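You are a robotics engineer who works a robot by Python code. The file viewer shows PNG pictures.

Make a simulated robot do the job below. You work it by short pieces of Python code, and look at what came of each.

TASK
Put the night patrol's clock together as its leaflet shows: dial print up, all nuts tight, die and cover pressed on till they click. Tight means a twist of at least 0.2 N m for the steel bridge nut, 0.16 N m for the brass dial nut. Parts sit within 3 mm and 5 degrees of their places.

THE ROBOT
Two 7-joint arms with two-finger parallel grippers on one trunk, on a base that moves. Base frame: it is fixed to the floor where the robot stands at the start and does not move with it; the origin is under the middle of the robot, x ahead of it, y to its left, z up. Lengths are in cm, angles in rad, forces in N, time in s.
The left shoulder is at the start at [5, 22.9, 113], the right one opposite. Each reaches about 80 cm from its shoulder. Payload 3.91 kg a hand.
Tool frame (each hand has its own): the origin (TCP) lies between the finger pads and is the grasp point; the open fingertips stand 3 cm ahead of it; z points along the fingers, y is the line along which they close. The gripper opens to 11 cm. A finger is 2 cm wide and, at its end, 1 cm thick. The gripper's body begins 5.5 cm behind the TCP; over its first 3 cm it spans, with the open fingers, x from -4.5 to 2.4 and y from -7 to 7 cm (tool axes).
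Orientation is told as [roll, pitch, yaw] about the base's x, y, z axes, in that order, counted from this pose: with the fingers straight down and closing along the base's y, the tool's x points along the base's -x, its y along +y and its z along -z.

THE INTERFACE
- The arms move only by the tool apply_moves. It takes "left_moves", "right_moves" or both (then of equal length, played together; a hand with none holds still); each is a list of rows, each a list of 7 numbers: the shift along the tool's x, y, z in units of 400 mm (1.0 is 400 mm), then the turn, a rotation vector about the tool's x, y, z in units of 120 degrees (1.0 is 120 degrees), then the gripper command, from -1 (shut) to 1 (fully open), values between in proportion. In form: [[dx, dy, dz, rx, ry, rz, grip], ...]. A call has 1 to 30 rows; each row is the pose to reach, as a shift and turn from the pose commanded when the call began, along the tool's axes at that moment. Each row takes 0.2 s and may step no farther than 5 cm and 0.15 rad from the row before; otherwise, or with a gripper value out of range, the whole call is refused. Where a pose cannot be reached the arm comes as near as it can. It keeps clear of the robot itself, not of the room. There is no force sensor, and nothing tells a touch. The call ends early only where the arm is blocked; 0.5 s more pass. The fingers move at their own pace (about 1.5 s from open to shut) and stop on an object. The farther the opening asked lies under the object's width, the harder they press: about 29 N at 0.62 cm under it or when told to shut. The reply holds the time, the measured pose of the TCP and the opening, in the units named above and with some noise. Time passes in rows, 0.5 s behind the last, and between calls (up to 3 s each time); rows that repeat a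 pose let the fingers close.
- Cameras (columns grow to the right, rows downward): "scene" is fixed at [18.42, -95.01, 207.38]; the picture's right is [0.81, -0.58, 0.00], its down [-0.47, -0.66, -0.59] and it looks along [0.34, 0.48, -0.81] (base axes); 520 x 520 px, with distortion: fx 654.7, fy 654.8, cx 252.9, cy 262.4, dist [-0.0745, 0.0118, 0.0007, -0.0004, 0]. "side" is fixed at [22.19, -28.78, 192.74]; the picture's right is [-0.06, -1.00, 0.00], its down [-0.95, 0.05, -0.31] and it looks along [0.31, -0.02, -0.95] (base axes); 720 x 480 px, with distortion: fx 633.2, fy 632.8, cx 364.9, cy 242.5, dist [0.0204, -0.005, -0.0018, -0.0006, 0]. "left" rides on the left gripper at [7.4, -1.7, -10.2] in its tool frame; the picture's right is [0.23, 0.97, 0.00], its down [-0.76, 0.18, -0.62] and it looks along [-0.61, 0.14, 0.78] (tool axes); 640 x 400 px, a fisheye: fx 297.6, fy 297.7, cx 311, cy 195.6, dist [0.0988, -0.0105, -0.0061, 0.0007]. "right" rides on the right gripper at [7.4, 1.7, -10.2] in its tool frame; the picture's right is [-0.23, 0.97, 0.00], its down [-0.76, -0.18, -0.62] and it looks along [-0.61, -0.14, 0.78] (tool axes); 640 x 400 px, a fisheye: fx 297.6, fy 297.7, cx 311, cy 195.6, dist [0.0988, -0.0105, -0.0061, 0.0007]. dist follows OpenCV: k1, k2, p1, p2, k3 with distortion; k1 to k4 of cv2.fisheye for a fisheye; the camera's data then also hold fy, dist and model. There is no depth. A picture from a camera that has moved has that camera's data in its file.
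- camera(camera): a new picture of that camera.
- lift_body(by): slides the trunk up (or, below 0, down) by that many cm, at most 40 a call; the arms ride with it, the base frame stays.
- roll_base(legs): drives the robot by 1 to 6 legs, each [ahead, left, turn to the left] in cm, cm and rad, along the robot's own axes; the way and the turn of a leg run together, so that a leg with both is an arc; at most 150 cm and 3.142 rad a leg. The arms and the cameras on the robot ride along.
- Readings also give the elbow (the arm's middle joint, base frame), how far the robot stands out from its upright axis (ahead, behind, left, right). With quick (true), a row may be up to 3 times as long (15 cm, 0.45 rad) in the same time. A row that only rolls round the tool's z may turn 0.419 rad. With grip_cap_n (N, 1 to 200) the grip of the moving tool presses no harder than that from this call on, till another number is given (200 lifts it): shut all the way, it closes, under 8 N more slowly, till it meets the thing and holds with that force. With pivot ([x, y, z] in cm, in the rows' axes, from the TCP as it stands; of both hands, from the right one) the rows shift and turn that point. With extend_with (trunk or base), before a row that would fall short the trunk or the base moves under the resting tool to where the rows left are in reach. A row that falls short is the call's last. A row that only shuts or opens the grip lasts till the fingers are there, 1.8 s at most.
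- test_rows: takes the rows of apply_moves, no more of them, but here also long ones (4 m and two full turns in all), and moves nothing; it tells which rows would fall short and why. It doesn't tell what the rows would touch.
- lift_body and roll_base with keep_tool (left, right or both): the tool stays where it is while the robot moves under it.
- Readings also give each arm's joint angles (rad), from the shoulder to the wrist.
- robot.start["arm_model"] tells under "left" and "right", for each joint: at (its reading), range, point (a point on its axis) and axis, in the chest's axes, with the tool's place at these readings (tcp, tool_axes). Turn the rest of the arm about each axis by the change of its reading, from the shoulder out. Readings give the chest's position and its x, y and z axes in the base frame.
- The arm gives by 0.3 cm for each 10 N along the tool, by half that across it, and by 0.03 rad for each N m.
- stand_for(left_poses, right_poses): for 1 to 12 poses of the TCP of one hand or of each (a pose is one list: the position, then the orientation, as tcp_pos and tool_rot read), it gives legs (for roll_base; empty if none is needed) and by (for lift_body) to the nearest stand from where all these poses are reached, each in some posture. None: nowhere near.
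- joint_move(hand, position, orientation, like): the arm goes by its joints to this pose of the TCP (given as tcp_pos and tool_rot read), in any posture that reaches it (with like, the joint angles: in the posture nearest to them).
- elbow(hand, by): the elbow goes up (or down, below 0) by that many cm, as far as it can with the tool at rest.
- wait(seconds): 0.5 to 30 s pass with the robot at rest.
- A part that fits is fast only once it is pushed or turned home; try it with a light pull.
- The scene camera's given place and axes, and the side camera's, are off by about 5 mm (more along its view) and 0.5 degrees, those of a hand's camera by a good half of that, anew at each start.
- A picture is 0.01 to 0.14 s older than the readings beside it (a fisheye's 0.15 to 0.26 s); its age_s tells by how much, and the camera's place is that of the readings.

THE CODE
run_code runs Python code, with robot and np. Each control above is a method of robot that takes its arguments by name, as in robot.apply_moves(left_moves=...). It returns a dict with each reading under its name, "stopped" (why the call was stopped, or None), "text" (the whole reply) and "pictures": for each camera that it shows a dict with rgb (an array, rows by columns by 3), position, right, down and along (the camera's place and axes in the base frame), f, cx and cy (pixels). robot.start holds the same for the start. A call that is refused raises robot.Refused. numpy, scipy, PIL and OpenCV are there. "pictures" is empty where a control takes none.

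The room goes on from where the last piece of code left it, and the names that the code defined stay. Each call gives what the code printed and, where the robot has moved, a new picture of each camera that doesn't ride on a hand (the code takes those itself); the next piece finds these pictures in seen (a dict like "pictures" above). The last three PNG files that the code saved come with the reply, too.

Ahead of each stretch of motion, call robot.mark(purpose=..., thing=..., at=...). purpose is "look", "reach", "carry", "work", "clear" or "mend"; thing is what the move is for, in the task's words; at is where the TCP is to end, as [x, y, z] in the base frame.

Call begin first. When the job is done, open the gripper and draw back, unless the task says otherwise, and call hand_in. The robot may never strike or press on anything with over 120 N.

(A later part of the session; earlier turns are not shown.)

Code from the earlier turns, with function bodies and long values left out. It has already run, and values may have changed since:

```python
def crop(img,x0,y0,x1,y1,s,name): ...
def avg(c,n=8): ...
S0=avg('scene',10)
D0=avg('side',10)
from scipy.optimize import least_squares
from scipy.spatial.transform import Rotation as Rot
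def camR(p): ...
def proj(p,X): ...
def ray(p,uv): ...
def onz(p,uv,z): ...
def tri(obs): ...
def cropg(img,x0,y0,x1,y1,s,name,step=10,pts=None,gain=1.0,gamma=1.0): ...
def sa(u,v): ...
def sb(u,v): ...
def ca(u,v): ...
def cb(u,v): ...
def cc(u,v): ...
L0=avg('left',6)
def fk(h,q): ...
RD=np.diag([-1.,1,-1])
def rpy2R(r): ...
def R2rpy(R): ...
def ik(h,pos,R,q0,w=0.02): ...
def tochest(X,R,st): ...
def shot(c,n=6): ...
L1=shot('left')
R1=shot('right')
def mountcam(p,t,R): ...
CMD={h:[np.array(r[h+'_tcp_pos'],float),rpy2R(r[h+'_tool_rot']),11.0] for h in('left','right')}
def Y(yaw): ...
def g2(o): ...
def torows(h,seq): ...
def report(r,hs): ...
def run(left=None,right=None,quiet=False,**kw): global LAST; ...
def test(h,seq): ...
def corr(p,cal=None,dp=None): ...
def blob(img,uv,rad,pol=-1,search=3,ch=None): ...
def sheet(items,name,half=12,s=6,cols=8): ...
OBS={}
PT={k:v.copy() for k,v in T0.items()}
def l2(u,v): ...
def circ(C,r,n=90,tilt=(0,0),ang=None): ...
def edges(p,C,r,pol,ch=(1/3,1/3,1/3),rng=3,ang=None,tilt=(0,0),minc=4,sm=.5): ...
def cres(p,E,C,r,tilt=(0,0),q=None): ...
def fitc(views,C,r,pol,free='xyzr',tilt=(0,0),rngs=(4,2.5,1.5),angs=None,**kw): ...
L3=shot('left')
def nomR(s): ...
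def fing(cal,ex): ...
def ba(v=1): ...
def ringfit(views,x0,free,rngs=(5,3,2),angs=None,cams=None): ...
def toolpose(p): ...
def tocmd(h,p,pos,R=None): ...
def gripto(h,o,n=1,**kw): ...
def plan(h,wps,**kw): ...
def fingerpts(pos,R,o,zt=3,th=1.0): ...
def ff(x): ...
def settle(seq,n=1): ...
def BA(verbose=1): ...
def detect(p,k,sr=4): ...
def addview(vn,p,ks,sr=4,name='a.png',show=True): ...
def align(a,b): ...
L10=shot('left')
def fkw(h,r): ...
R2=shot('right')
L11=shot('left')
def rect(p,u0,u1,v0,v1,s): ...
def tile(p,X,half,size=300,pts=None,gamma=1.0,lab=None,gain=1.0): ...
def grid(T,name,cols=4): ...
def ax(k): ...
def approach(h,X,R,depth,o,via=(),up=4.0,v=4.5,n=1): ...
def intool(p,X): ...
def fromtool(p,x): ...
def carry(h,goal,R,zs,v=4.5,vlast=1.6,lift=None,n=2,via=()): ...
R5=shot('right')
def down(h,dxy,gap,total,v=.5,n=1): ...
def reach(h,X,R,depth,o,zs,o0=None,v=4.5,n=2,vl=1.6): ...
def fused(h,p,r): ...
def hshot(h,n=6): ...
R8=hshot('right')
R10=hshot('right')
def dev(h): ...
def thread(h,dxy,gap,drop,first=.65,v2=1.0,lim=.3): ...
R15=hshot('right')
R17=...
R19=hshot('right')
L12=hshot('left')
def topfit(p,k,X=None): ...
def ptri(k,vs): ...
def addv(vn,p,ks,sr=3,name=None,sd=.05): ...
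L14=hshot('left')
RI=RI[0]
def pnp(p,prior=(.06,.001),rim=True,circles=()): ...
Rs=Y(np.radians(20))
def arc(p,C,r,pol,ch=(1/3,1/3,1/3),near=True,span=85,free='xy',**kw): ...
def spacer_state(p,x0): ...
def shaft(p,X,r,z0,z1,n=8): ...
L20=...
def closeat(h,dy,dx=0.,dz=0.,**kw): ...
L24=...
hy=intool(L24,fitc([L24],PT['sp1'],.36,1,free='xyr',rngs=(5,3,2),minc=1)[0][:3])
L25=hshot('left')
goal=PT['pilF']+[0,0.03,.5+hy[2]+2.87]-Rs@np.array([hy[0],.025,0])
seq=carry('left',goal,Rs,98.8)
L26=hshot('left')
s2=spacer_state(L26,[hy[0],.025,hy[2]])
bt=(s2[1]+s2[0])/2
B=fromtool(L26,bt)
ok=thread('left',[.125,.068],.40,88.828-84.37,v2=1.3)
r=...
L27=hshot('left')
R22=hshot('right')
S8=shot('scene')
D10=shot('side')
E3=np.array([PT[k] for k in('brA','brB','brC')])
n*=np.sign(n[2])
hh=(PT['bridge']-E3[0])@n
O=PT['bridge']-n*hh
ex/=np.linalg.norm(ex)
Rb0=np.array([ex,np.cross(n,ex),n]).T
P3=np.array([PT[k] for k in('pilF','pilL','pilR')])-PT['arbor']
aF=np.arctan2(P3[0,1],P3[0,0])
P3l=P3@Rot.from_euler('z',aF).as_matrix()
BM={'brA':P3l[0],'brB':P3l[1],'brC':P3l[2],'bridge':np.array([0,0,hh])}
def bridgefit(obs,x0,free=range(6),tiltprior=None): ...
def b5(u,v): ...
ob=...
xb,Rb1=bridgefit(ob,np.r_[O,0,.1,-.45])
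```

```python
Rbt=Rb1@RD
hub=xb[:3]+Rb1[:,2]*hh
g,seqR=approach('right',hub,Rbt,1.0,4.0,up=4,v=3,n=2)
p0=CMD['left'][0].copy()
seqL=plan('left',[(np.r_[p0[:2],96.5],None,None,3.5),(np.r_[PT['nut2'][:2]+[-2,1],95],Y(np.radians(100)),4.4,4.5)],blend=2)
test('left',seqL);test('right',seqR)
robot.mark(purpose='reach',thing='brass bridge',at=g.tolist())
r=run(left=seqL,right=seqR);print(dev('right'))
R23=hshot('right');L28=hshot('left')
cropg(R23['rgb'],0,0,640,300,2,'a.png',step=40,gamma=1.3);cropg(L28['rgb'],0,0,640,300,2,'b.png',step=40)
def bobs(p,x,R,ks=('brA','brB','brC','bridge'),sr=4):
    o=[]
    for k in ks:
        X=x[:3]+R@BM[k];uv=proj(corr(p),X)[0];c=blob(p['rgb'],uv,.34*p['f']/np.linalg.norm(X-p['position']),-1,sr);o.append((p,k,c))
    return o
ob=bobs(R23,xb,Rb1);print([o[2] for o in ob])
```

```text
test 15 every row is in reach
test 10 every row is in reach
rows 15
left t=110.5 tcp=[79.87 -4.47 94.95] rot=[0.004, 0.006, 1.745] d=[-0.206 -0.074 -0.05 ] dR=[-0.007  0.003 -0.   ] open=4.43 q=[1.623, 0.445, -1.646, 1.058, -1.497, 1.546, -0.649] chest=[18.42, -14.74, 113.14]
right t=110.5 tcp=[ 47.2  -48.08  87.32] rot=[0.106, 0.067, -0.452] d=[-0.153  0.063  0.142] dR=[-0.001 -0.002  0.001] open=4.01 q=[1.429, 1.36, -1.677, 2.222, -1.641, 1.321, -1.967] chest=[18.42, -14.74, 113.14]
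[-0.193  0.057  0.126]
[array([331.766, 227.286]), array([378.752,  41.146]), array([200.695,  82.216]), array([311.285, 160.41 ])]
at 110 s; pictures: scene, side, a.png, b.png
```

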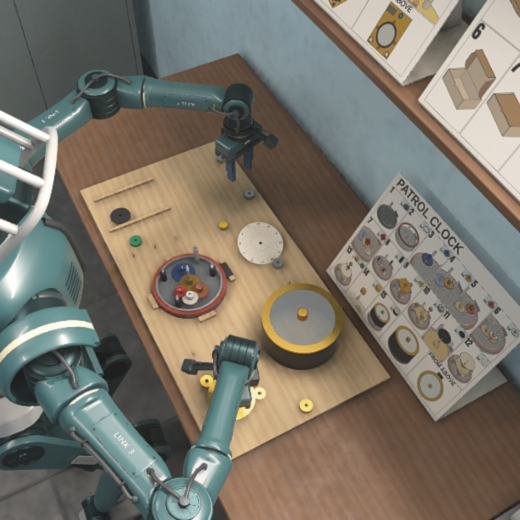

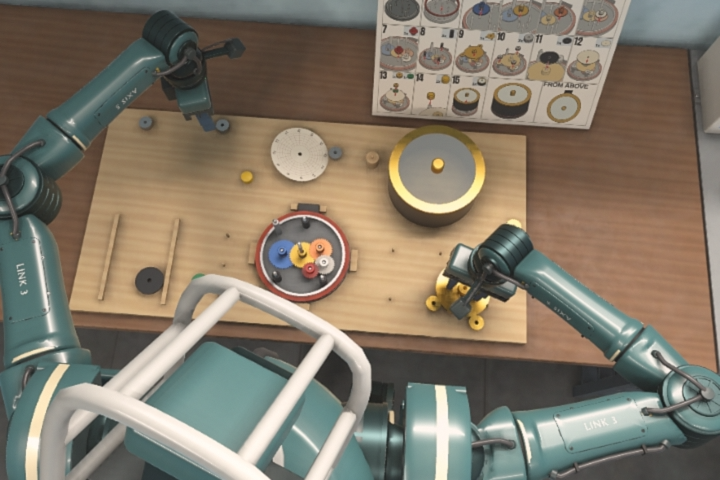

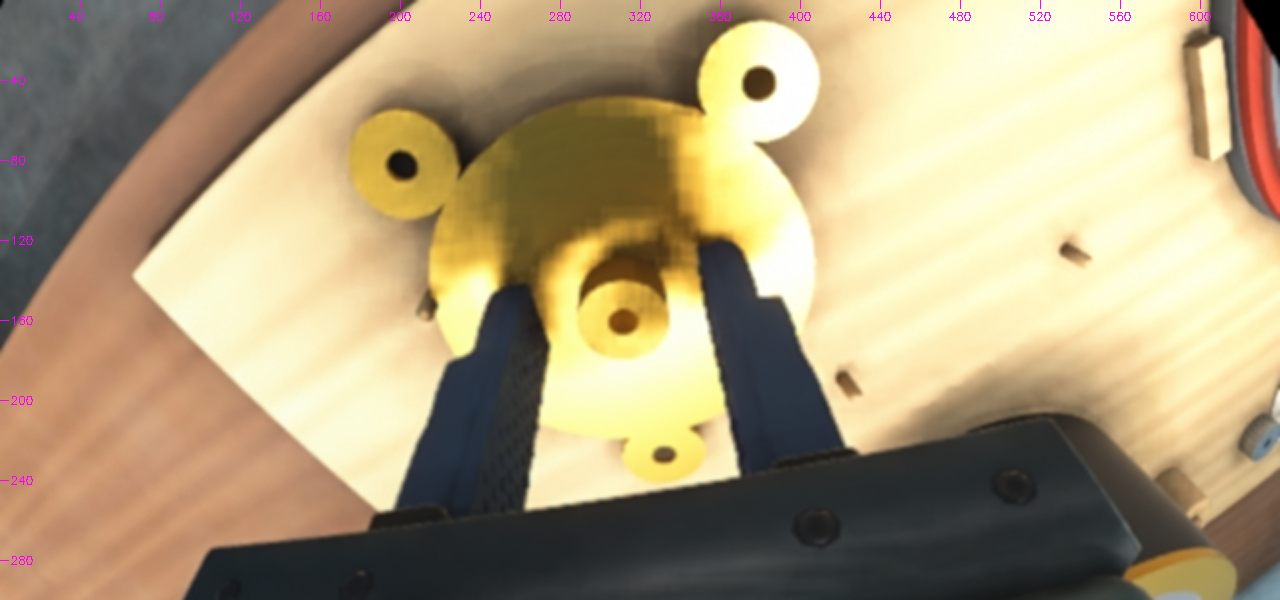

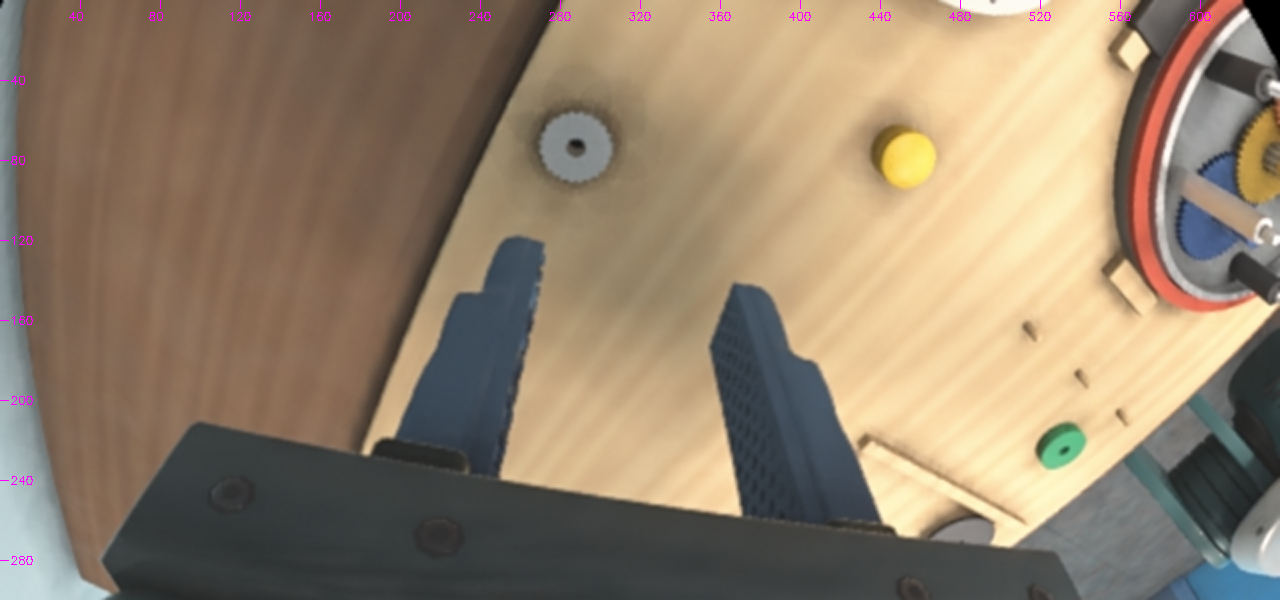

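```python
x1,R1_=bridgefit(ob,xb);tp,Rt=toolpose(R23);print(intool(R23,x1[:3]),Rot.from_matrix(Rt.T@R1_@RD).as_rotvec())
r=closeat('right',0);assert r['right_opening']>1.8
R24=hshot('right');x2,R2_=bridgefit(bobs(R24,x1,R1_),x1);tp,Rt=toolpose(R24);ob_t=intool(R24,x2[:3]);Rb_t=Rt.T@R2_;print(ob_t,Rot.from_matrix(Rb_t@RD).as_rotvec())
Rgoal=Rot.from_euler('z',aF).as_matrix()@Rb_t.T
goal=PT['arbor']+[0,0,.55+.35]-Rgoal@ob_t;print(goal,R2rpy(Rgoal))
p0=CMD['right'][0].copy()
seq=settle(plan('right',[(p0-CMD['right'][1][:,2]*4,None,None,2.5),(np.r_[.65*p0[:2]+.35*goal[:2],98.5],Rgoal,None,4.5),(np.r_[goal[:2],99],None,None,4.5),(goal,None,None,1.6)],blend=2.5),2)
test('right',seq)
robot.mark(purpose='carry',thing='brass bridge',at=[goal[0],goal[1],90.7])
r=run(right=seq);print(dev('right'))
R25=hshot('right')
cropg(R25['rgb'],0,0,640,300,2,'a.png',step=40,gamma=1.)
```

```text
bridge [ 47.306 -47.705  84.193   0.125   0.02   -0.458] -26.23770455150626 res [ 0.   0.1  0.3  0.1 -0.   0.3 -0.2 -0.5]
[-0.104  0.057  3.12 ] [0.003 0.006 0.001]
rows 1
right t=111.2 tcp=[ 47.23 -48.05  87.33] rot=[0.106, 0.067, -0.452] d=[-0.123  0.093  0.152] dR=[-0.001 -0.002  0.001] open=2.16 q=[1.429, 1.358, -1.677, 2.22, -1.641, 1.321, -1.967] chest=[18.43, -14.74, 113.14]
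bridge [ 47.325 -47.744  84.179   0.123   0.018  -0.461] -26.405539520185794 res [ 0.1  0.1  0.3  0.2 -0.1  0.3 -0.3 -0.6]
[-0.11  -0.005  3.128] [0.005 0.003 0.004]
[ 55.047 -19.85   95.649] [ 0.005 -0.003 -0.132]
test 15 every row is in reach
rows 15
right t=114.3 tcp=[ 54.95 -19.78  95.65] rot=[0.004, 0.001, -0.132] d=[-0.097  0.07   0.001] dR=[-0.001  0.004  0.   ] open=2.16 q=[1.665, 0.297, -1.609, 1.878, -1.487, 1.527, -1.569] chest=[18.48, -14.76, 112.8]
[-0.067  0.042 -0.031]
at 114 s; pictures: scene, side, a.png
```

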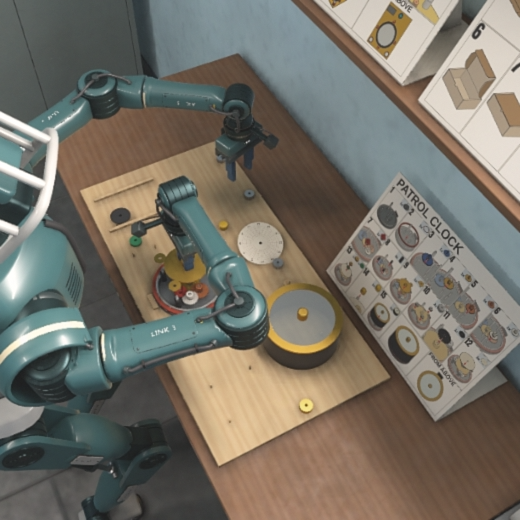

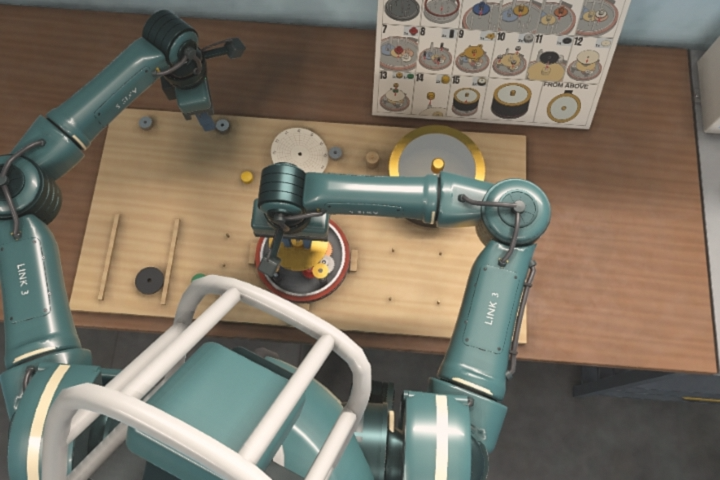

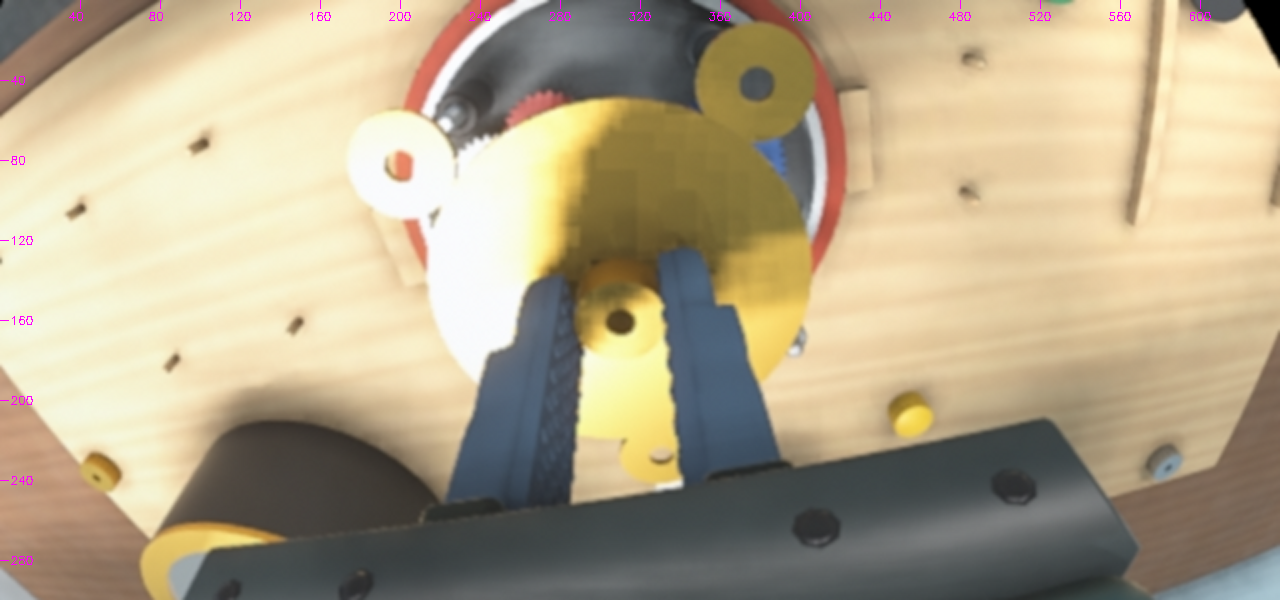

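```python
addv('R25',R25,['pilR','bnut','nut1'],name='a.png');pnp(R25)
tp,Rt=toolpose(R25);print(tp,R2rpy(Rt),CMD['right'][0])
Ow=fromtool(R25,ob_t);Rw_=Rt@Rb_t;xw=np.r_[Ow,-Rw_[1,2],Rw_[0,2],np.arctan2(Rw_[1,0],Rw_[0,0])];print('pred',xw,aF)
c=fitc([R25],Ow+[0,0,hh],.34,1,ch=(1,1,0),free='xyr',rngs=(3,2));print('hub hole',c[:3])
for k,pol,ch in(('brB',-1,(1,0,-1)),('brC',-1,(1,1,1))):
    c=fitc([R25],Ow+Rw_@BM[k],1.33,pol,ch=ch,free='xyr',rngs=(3,2));print(k,c[:3],Ow+Rw_@BM[k])
S9=shot('scene');D11=shot('side')
print('disc hand',fitc([R25],Ow,4.75,-1,ch=(1,.5,-1.5),free='xyr',rngs=(3,2))[:3])
for p in(S9,D11): print(fitc([p],Ow-[0,0,.15],4.75,-1,ch=(.5,1,-1.5),free='xyr',rngs=(2,1.5))[:3],fitc([p],RI[:3],RI[3],1,ch=(0,.5,.5),free='xy',rngs=(2,1.5))[:3])
pts=np.vstack([circ(Ow,4.75,60)]+[circ(Ow+Rw_@BM[k],1.33,16) for k in('brA','brB','brC')]+[circ(RI[:3],RI[3],60)])
grid([tile(p,Ow-[0,0,3],9,700,pts=pts) for p in(S9,D11)],'b.png',2)
print(PT['arbor']-Ow)
```

```text
pnp dp [ 0.012 -0.042  0.012] [-0.403  0.312  0.278] rms 0.13 [] [(27, np.float64(0.1)), (25, np.float64(0.21))]
[ 55.019 -19.854  95.623] [ 0.006  0.    -0.133] [ 55.047 -19.85   95.649]
pred [ 55.13  -19.856  92.495   0.001   0.003  -0.137] -0.13615870763041457
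hub hole (array([ 55.165, -19.873,  93.671,   0.341,   0.   ,   0.   ]), np.float64(0.08), [90])
brB (array([ 51.202, -15.273,  92.512,   1.303,   0.   ,   0.   ]), np.float64(0.21), [53]) [ 51.22  -15.276  92.512]
brC (array([ 50.03 , -23.327,  92.509,   1.307,   0.   ,   0.   ]), np.float64(0.19), [83]) [ 50.016 -23.305  92.509]
disc hand (array([ 55.115, -19.879,  92.495,   4.91 ,   0.   ,   0.   ]), np.float64(0.13), [41])
(array([ 54.999, -20.038,  92.345,   4.774,   0.   ,   0.   ]), np.float64(0.23), [40]) (array([ 55.197, -19.83 ,  85.17 ,   7.063,   0.   ,   0.   ]), np.float64(0.1), [51])
(array([ 55.15 , -19.819,  92.345,   4.924,   0.   ,   0.   ]), np.float64(0.21), [35]) (array([ 55.155, -19.841,  85.17 ,   7.063,   0.   ,   0.   ]), np.float64(0.1), [73])
[ 0.038  0.001 -0.873]
at 114 s; pictures: a.png, b.png
```

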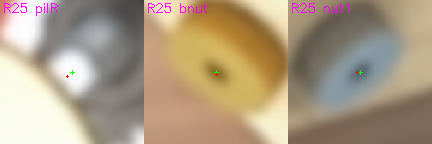

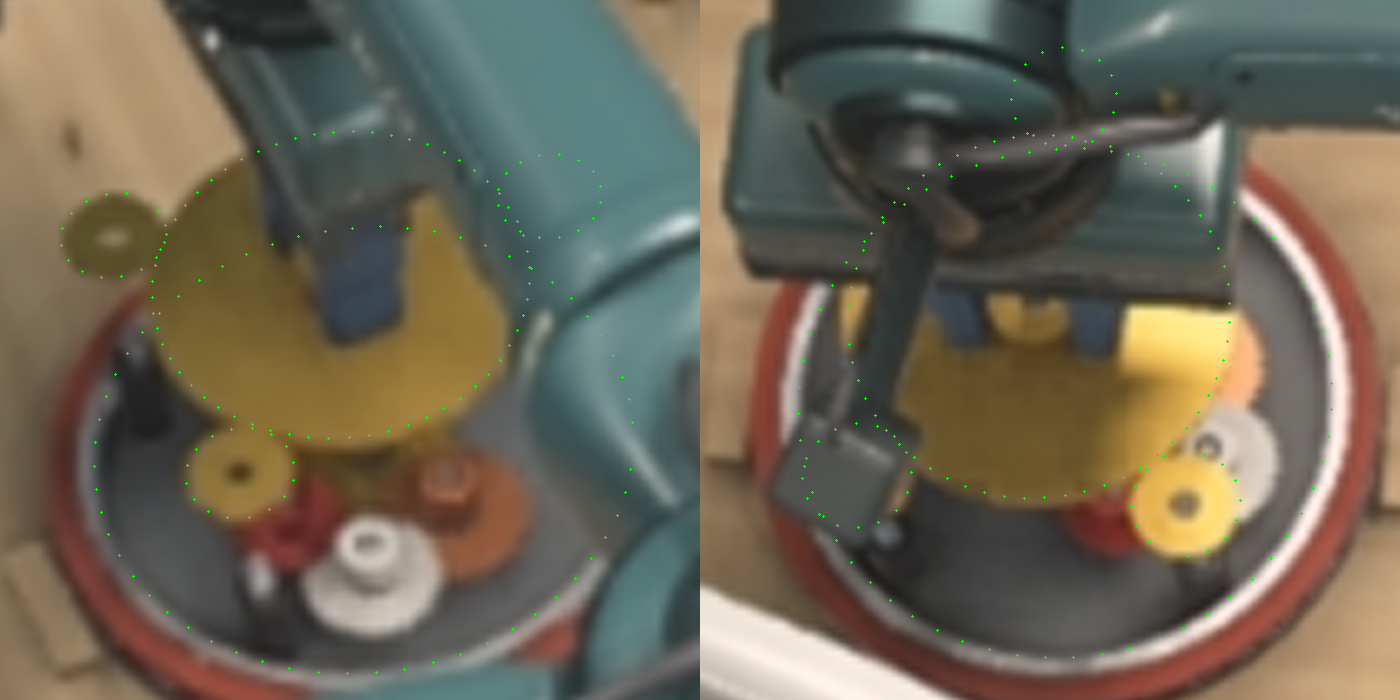

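```python
d0=dev('right')
run(right=down('right',[.03,.005],.5,1.2,v=.38),quiet=True);d1=dev('right');print(d0,d1)
assert d1[2]-d0[2]<.3
p=CMD['right'][0]-[0,0,2.05]
r=run(right=settle(plan('right',[(p,None,None,1.0)],acc=1.0),2));print(dev('right'))
R26=hshot('right')
addv('R26',R26,['bnut']);pnp(R26)
tp,Rt=toolpose(R26);Ow=fromtool(R26,ob_t);Rw_=Rt@Rb_t;print(Ow,np.arctan2(Rw_[1,0],Rw_[0,0]))
for k,pk in(('brB','pilL'),('brC','pilR'),('brA','pilF')): print(k,PT[pk]-(Ow+Rw_@BM[k]))
cropg(R26['rgb'],140,0,480,260,4,'a.png',step=40,pts=proj(corr(R26),np.vstack([circ(PT[k],.21,10) for k in('pilL','pilR','pilF')])))
```

```text
[-0.067  0.042 -0.031] [ 0.083  0.016 -0.011]
rows 6
right t=116.8 tcp=[ 55.18 -19.83  92.43] rot=[0.004, 0.001, -0.132] d=[0.103 0.015 0.031] dR=[-0.001  0.004  0.   ] open=2.16 q=[1.611, 0.293, -1.658, 1.876, -1.557, 1.48, -1.567] chest=[18.49, -14.76, 112.8]
[ 0.038  0.043 -0.023]
pnp dp [-0.024  0.008  0.028] [-0.928  0.018  0.182] rms 0.32 [] [(42, np.float64(0.1)), (38, np.float64(0.1))]
[ 55.205 -19.797  89.292] -0.13661402191662333
brB [-0.04  -0.059 -0.89 ]
brC [-0.036 -0.06  -0.884]
brA [-0.038 -0.055 -0.845]
at 117 s; pictures: scene, side, a.png
```

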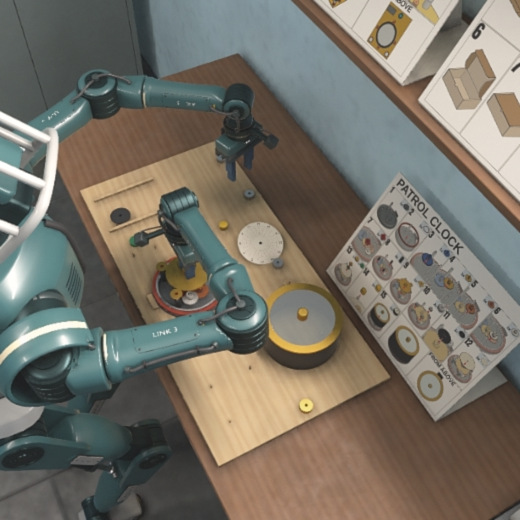

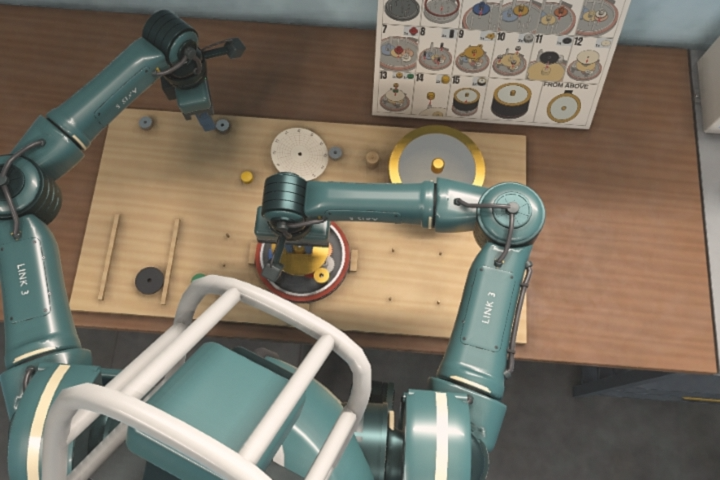

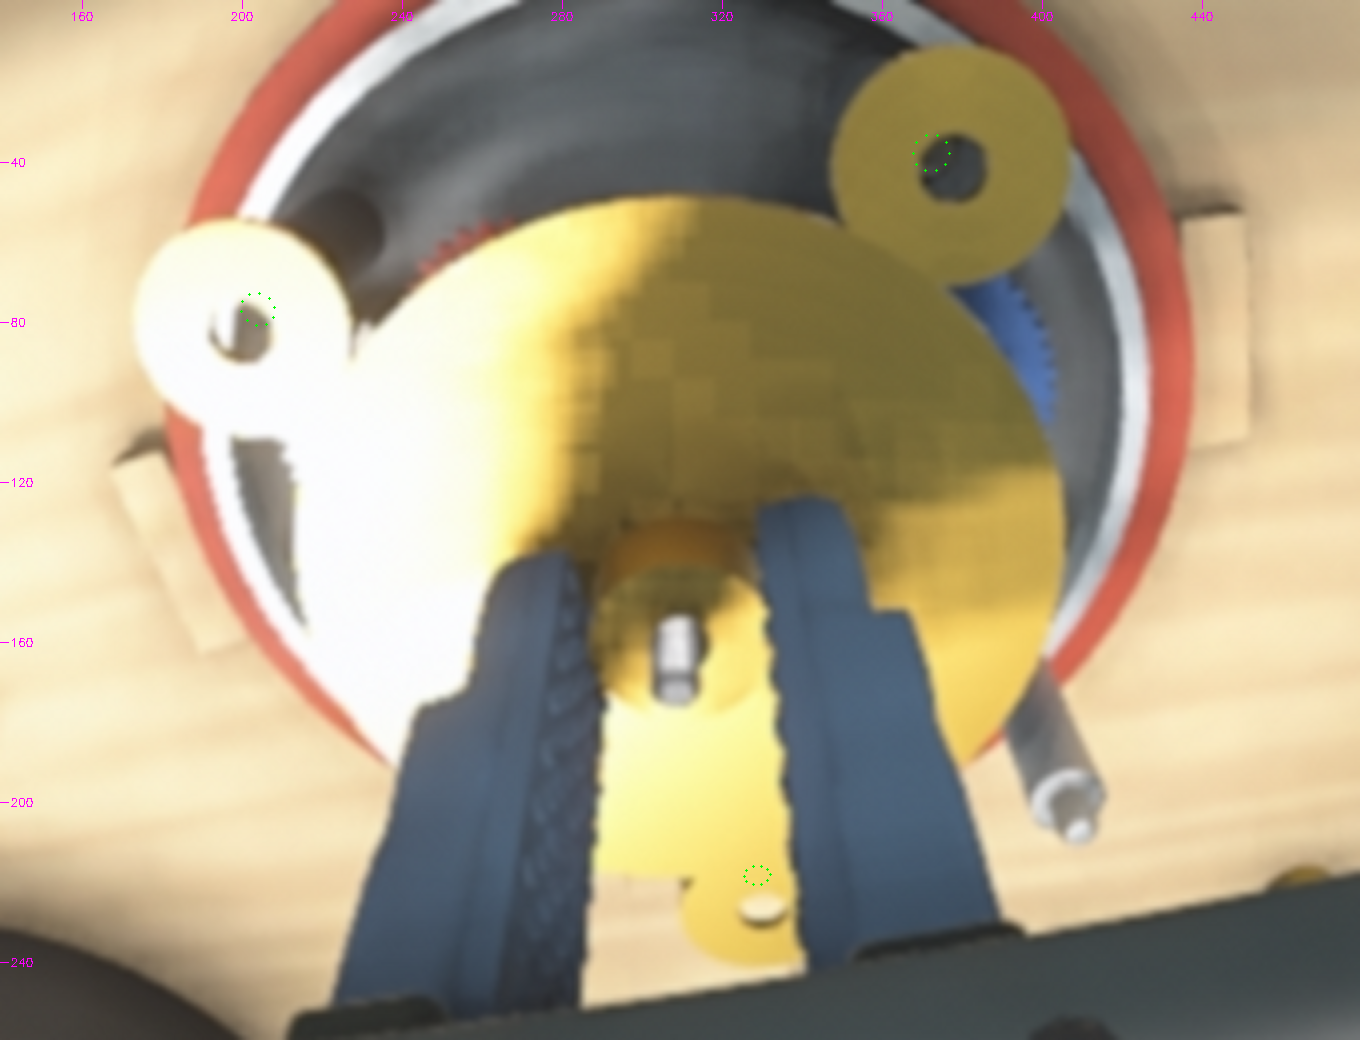

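```python
d0=dev('right')
run(right=down('right',[-.035,-.055],.5,1.15,v=.38),quiet=True);d1=dev('right');print(d0,d1)
assert d1[2]-d0[2]<.3
p=CMD['right'][0]-[0,0,.58]
r=run(right=settle([(p+[0,0,.28],CMD['right'][1],0.),(p,CMD['right'][1],0.)],1));print(dev('right'))
robot.mark(purpose='clear',thing='brass bridge',at=[55.1,-19.9,98])
r=gripto('right',3.6);print(dev('right'))
R27=hshot('right');addv('R27',R27,['pilR','pilL','pilF','arbor','bnut'],name='b.png');pnp(R27);print(toolpose(R27)[0])
cropg(R27['rgb'],140,0,480,260,4,'a.png',step=40)
```

```text
[ 0.038  0.043 -0.023] [ 0.06   0.056 -0.034]
rows 3
right t=118.7 tcp=[ 55.17 -19.93  90.64] rot=[0.004, 0.001, -0.132] d=[ 0.128 -0.03  -0.029] dR=[-0.001  0.004  0.   ] open=2.16 q=[1.583, 0.293, -1.684, 1.873, -1.592, 1.457, -1.567] chest=[18.49, -14.76, 112.8]
[ 0.067 -0.01  -0.022]
rows 1
right t=119.5 tcp=[ 55.17 -19.93  90.64] rot=[0.004, 0.001, -0.132] d=[ 0.128 -0.03  -0.029] dR=[-0.001  0.004  0.   ] open=3.59 q=[1.583, 0.293, -1.684, 1.873, -1.592, 1.457, -1.567] chest=[18.48, -14.76, 112.81]
[ 0.061 -0.012 -0.012]
drop arbor
pnp dp [-0.024 -0.03   0.02 ] [0.395 0.017 1.4  ] rms 0.37 [('pilL', [-0.7, -0.2])] [(52, np.float64(0.19)), (47, np.float64(0.2))]
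[ 55.066 -19.9    90.692]
at 120 s; pictures: scene, side, b.png, a.png
```

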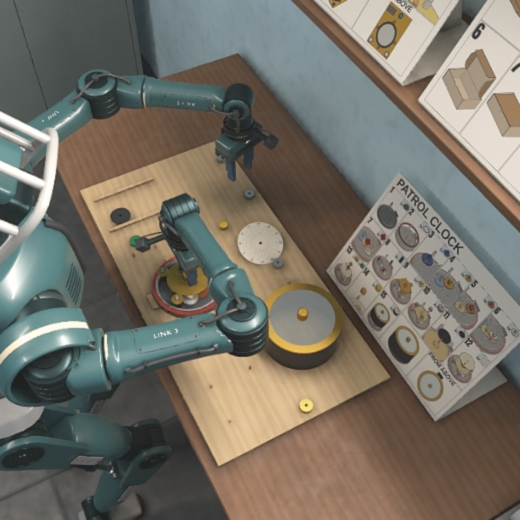

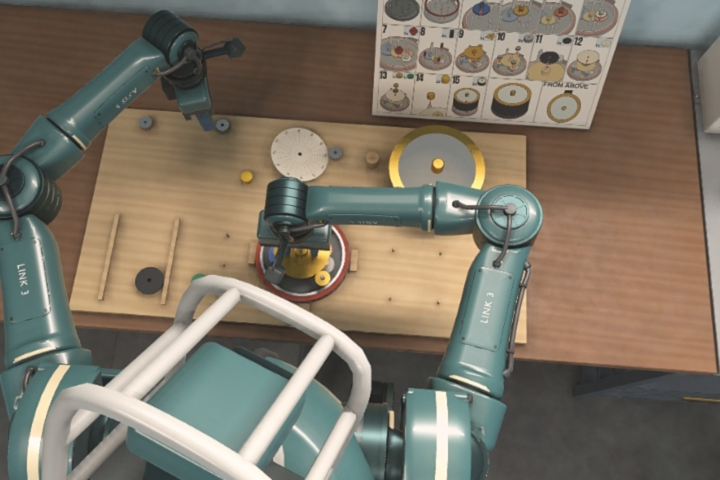

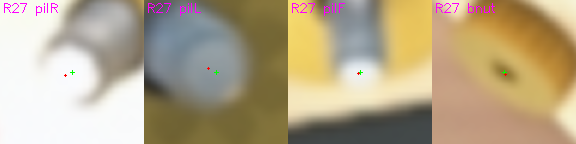

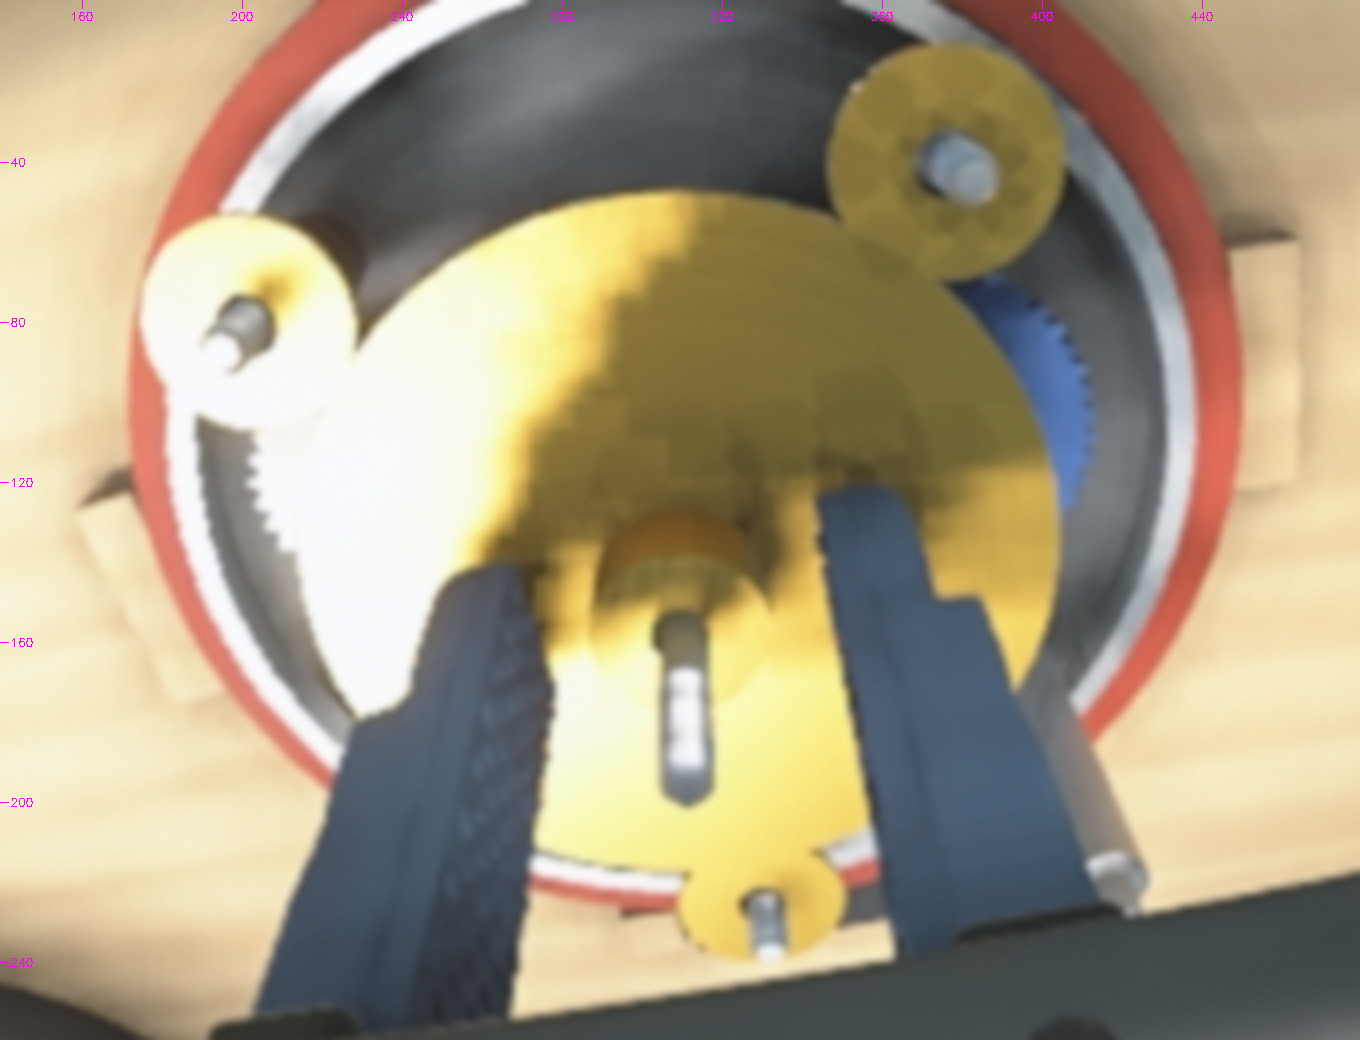

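```python
for k,pol,ch in(('pilL',-1,(1,0,-1)),('pilF',-1,(1,0,-1))):
    print(k,fitc([R27],np.r_[PT[k][:2],87.4],1.305,pol,ch=ch,free='z',rngs=(3,2))[:3],fitc([R27],np.r_[PT[k][:2],87.4],1.305,pol,ch=ch,free='xyz',rngs=(3,2))[:3])
print('disc',fitc([R27],np.r_[PT['arbor'][:2],87.4],4.91,-1,ch=(1,.5,-1.5),free='xyz',rngs=(3,2),angs=[np.arange(140,210,2)])[:3])
addv('L28',L28,['nut2','green','pilL']);pnp(L28)
print('nut',fitc([L28],PT['nut2'],1.3,1,ch=(1,0,-1),free='xyr',rngs=(3,2))[:3],fitc([R17,L26,L12],PT['nut3'],.27,1,free='r',rngs=(2,1.5))[:3],fitc([L28,L12],PT['nut2'],.27,1,free='r',rngs=(2,1.5))[:3])
grid([tile(p,PT[k]-[0,0,.5],2,400,gamma=.8,pts=np.vstack([circ(PT[k]-[0,0,z],1.3,20) for z in(0,1.15)])) for p,k in((L28,'nut2'),(L12,'nut2'),(L14,'nut3'),(R17,'nut3'))]+[tile(R8,PT['bnut']-[0,0,.5],2,400,gamma=.8,pts=np.vstack([circ(PT['bnut']-[0,0,z],1.45,20) for z in(0,1.15)]))]+[tile(p,PT['green']-[0,0,.5],2,400,gamma=.8,pts=np.vstack([circ(PT['green']-[0,0,z],1.6,20) for z in(0,.8)])) for p in(L20,L10)]+[tile(L24,PT['black']-[0,0,.5],3.2,400,gamma=.7,pts=np.vstack([circ(PT['black']-[0,0,z],2.5,20) for z in(0,)]))],'a.png',4)
for k in('nut1','nut2','nut3','bnut','green','black','dial'): print(k,PT[k])
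```

```text
pilL (array([ 51.253, -15.278,  87.256,   1.305,   0.   ,   0.   ]), np.float64(0.71), [78]) (array([ 51.259, -15.343,  87.378,   1.305,   0.   ,   0.   ]), np.float64(0.13), [77])
pilF (array([ 60.932, -20.645,  87.429,   1.305,   0.   ,   0.   ]), np.float64(0.9), [61]) (array([ 60.826, -20.694,  87.457,   1.305,   0.   ,   0.   ]), np.float64(0.18), [63])
disc (array([ 55.053, -19.898,  87.959,   4.91 ,   0.   ,   0.   ]), np.float64(0.16), [34])
pnp dp [-0.083 -0.026 -0.042] [-0.53   0.37  -1.542] rms 0.82 [('nut2', [1.2, -0.9]), ('green', [-0.8, 0.0])] [(41, np.float64(0.22)), (41, np.float64(0.29))]
nut (array([82.112, -5.179, 84.391,  1.235,  0.   ,  0.   ]), np.float64(0.16), [90]) (array([ 75.076, -26.556,  84.387,   0.3  ,   0.   ,   0.   ]), np.float64(0.2), [90, 90, 0]) (array([82.076, -5.396, 84.391,  0.308,  0.   ,  0.   ]), np.float64(0.17), [32, 90])
nut1 [83.504  9.182 84.389]
nut2 [82.076 -5.396 84.391]
nut3 [ 75.076 -26.556  84.387]
bnut [ 58.424 -58.094  84.409]
green [51.604 -1.515 84.081]
black [52.342  7.222 84.289]
dial [ 74.925 -19.971  84.836]
at 120 s; pictures: a.png
```

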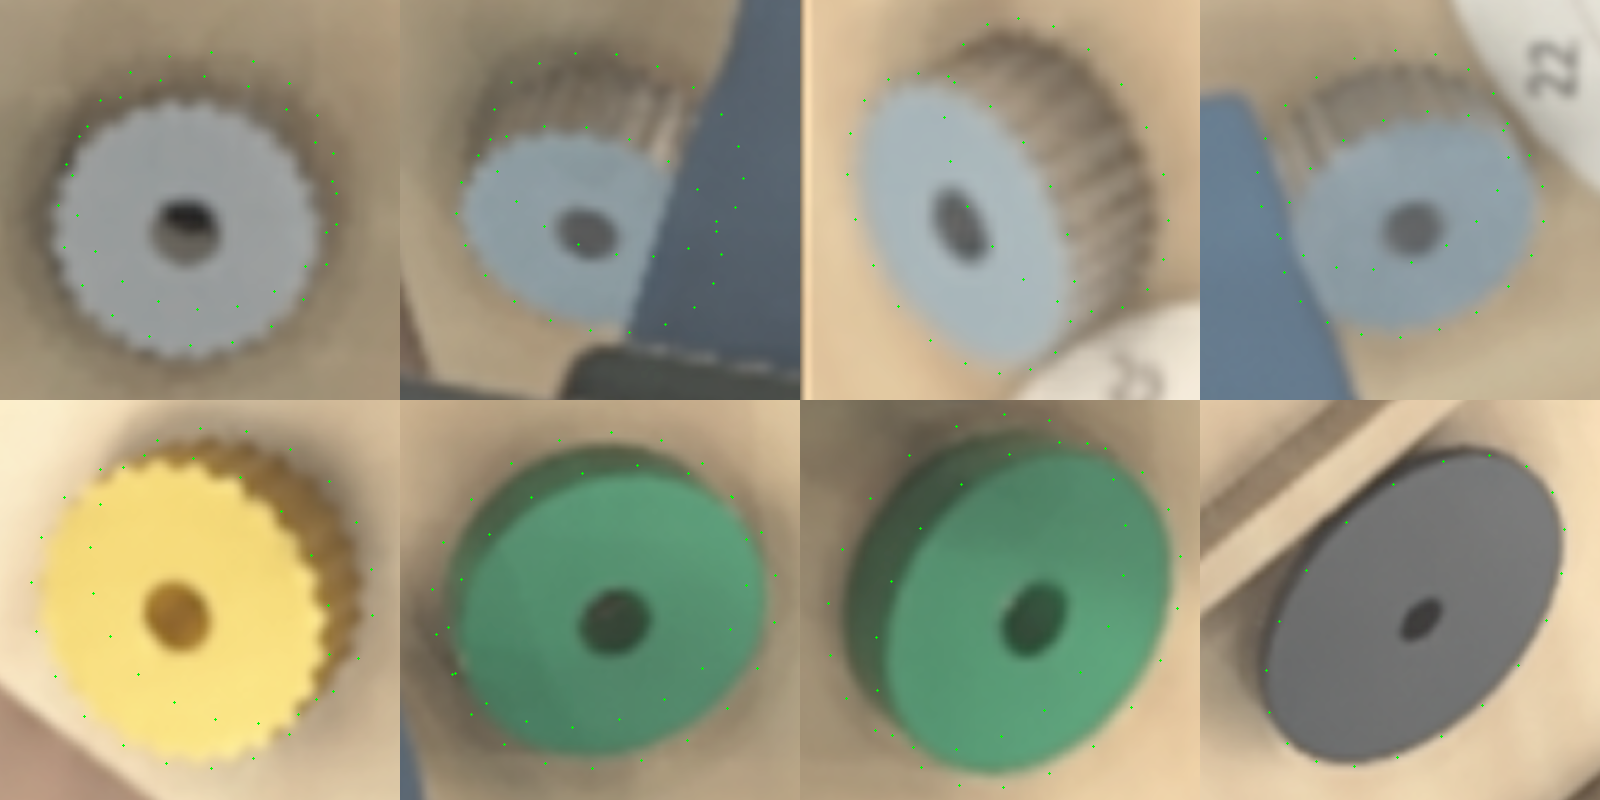

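```python
for k in list(OBS):
    if k[0] in('L28','R25','R26','R27','R22'): OBS.pop(k)
xd=fitc([D0,S0,L1,L11,R17,L14],PT['dial'],5.2,-1,ch=(0,0,1),free='xyzrab',tilt=(.25,0),rngs=(6,4,2,1.5));print(xd[:3]);xd=xd[0]
Rd_=Rot.from_rotvec([xd[4],xd[5],0]).as_matrix();nd=Rd_[:,2];print(nd)
ed=circ(xd[:3],xd[3],24,xd[4:]);print(np.c_[np.arange(0,360,15),ed,np.linalg.norm((ed-PT['nut3'])[:,:2],axis=1)])
grid([tile(p,xd[:3],7,500,gamma=1.2,pts=circ(xd[:3],xd[3],48,xd[4:])) for p in(L11,L3,L14,R17,L20,D0)],'a.png',3)
```

```text
(array([ 74.937, -19.955,  84.829,   5.406,   0.273,  -0.029]), np.float64(0.1), [90, 89, 90, 90, 90, 89])
[-0.028 -0.27   0.963]
[[  0.     80.341 -19.976  84.983   8.427]
 [ 15.     80.151 -18.628  85.355   9.413]
 [ 30.     79.606 -17.371  85.691  10.242]
 [ 45.     78.743 -16.289  85.968  10.903]
 [ 60.     77.621 -15.458  86.168  11.387]
 [ 75.     76.315 -14.932  86.277  11.69 ]
 [ 90.     74.916 -14.75   86.287  11.808]
 [105.     73.518 -14.922  86.198  11.739]
 [120.     72.217 -15.436  86.015  11.482]
 [135.     71.101 -16.259  85.752  11.038]
 [150.     70.247 -17.334  85.426  10.41 ]
 [165.     69.712 -18.588  85.059   9.606]
 [180.     69.533 -19.934  84.676   8.636]
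 [195.     69.723 -21.282  84.304   7.515]
 [210.     70.268 -22.54   83.968   6.265]
 [225.     71.131 -23.621  83.691   4.917]
 [240.     72.254 -24.453  83.491   3.52 ]
 [255.     73.559 -24.978  83.382   2.189]
 [270.     74.958 -25.161  83.372   1.4  ]
 [285.     76.356 -24.989  83.461   2.023]
 [300.     77.657 -24.474  83.644   3.316]
 [315.     78.773 -23.651  83.907   4.702]
 [330.     79.628 -22.576  84.233   6.046]
 [345.     80.162 -21.323  84.6     7.298]]
at 120 s; pictures: a.png
```

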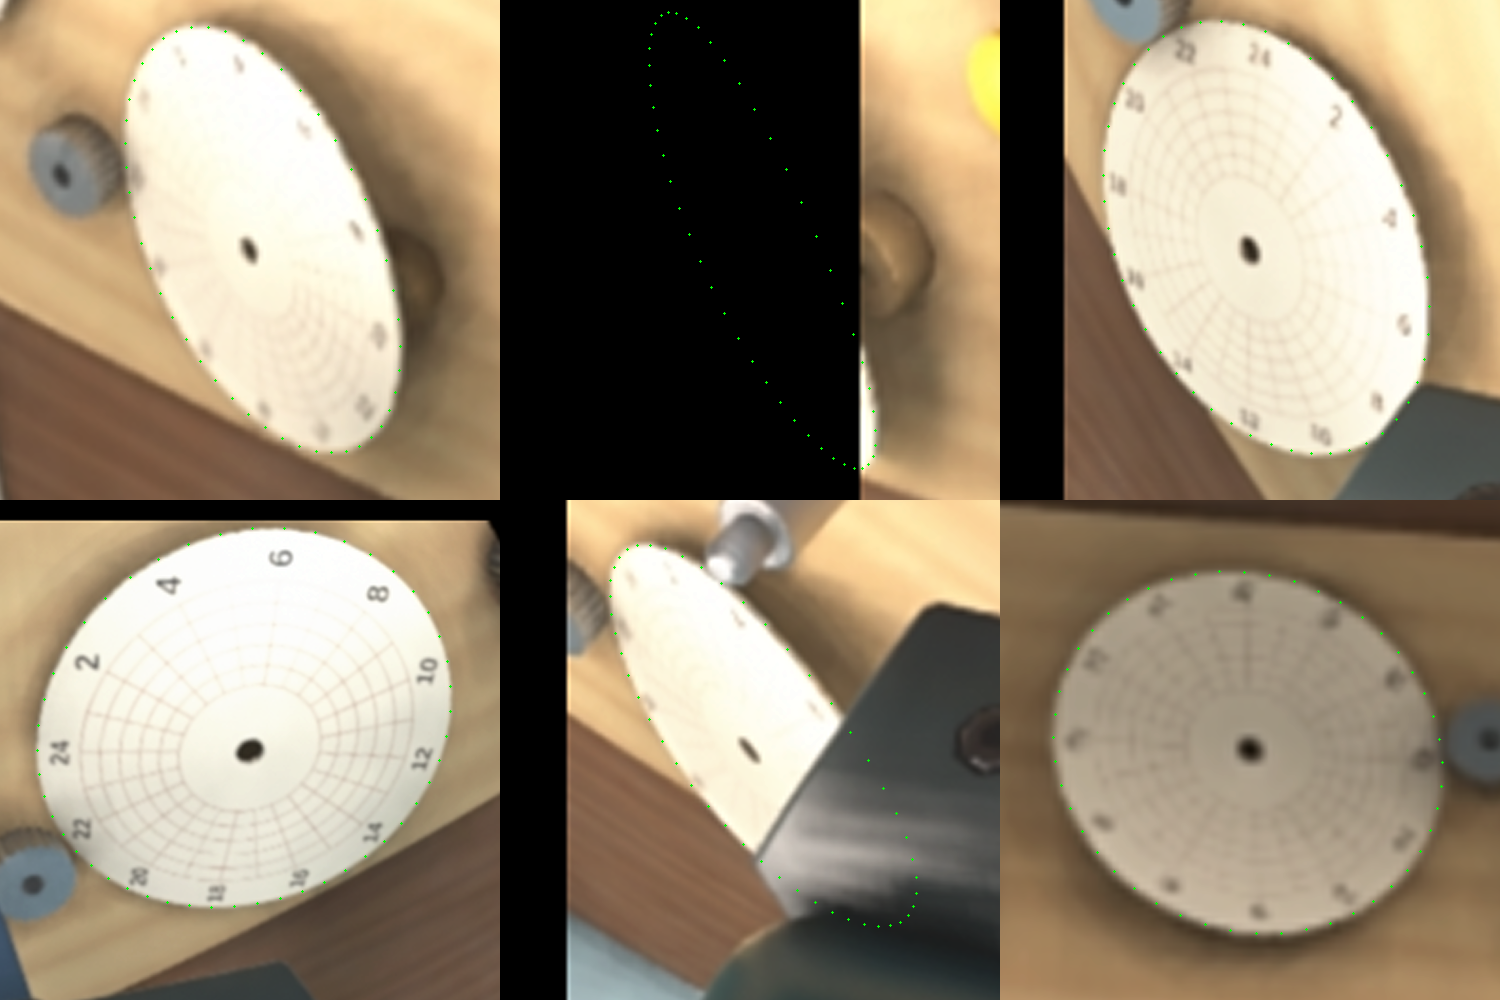

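```python
Rn=Y(np.radians(-89))
g,seq=reach('right',PT['nut3'],Rn,.85,4.0,97.5);test('right',seq)
robot.mark(purpose='reach',thing='steel bridge nut',at=g.tolist())
r=run(right=seq);print(dev('right'))
R28=hshot('right');addv('R28',R28,['dial','nut3']);pnp(R28,rim=False)
c=fitc([R28],PT['nut3'],.3,1,free='xyr',rngs=(5,3,2),minc=1);hy=intool(R28,c[0][:3]);print(c[:3],hy)
cropg(R28['rgb'],0,0,640,400,2,'a.png',step=40)
```

```text
test 20 every row is in reach
rows 20
right t=123.8 tcp=[ 74.99 -26.62  86.61] rot=[-0.003, 0.0, -1.551] d=[-0.086 -0.064  0.193] dR=[-0.     0.003  0.002] open=3.96 q=[1.503, 0.103, -1.719, 0.916, -1.529, 1.407, -0.915] chest=[18.48, -14.76, 112.78]
[-0.028 -0.113  0.157]
pnp dp [-0.001 -0.002 -0.007] [-0.015  0.01  -0.167] rms 0.07 [] []
(array([ 75.09 , -26.569,  84.387,   0.313,   0.   ,   0.   ]), np.float64(0.09), [90]) [0.049 0.057 2.164]
at 124 s; pictures: scene, side, a.png
```

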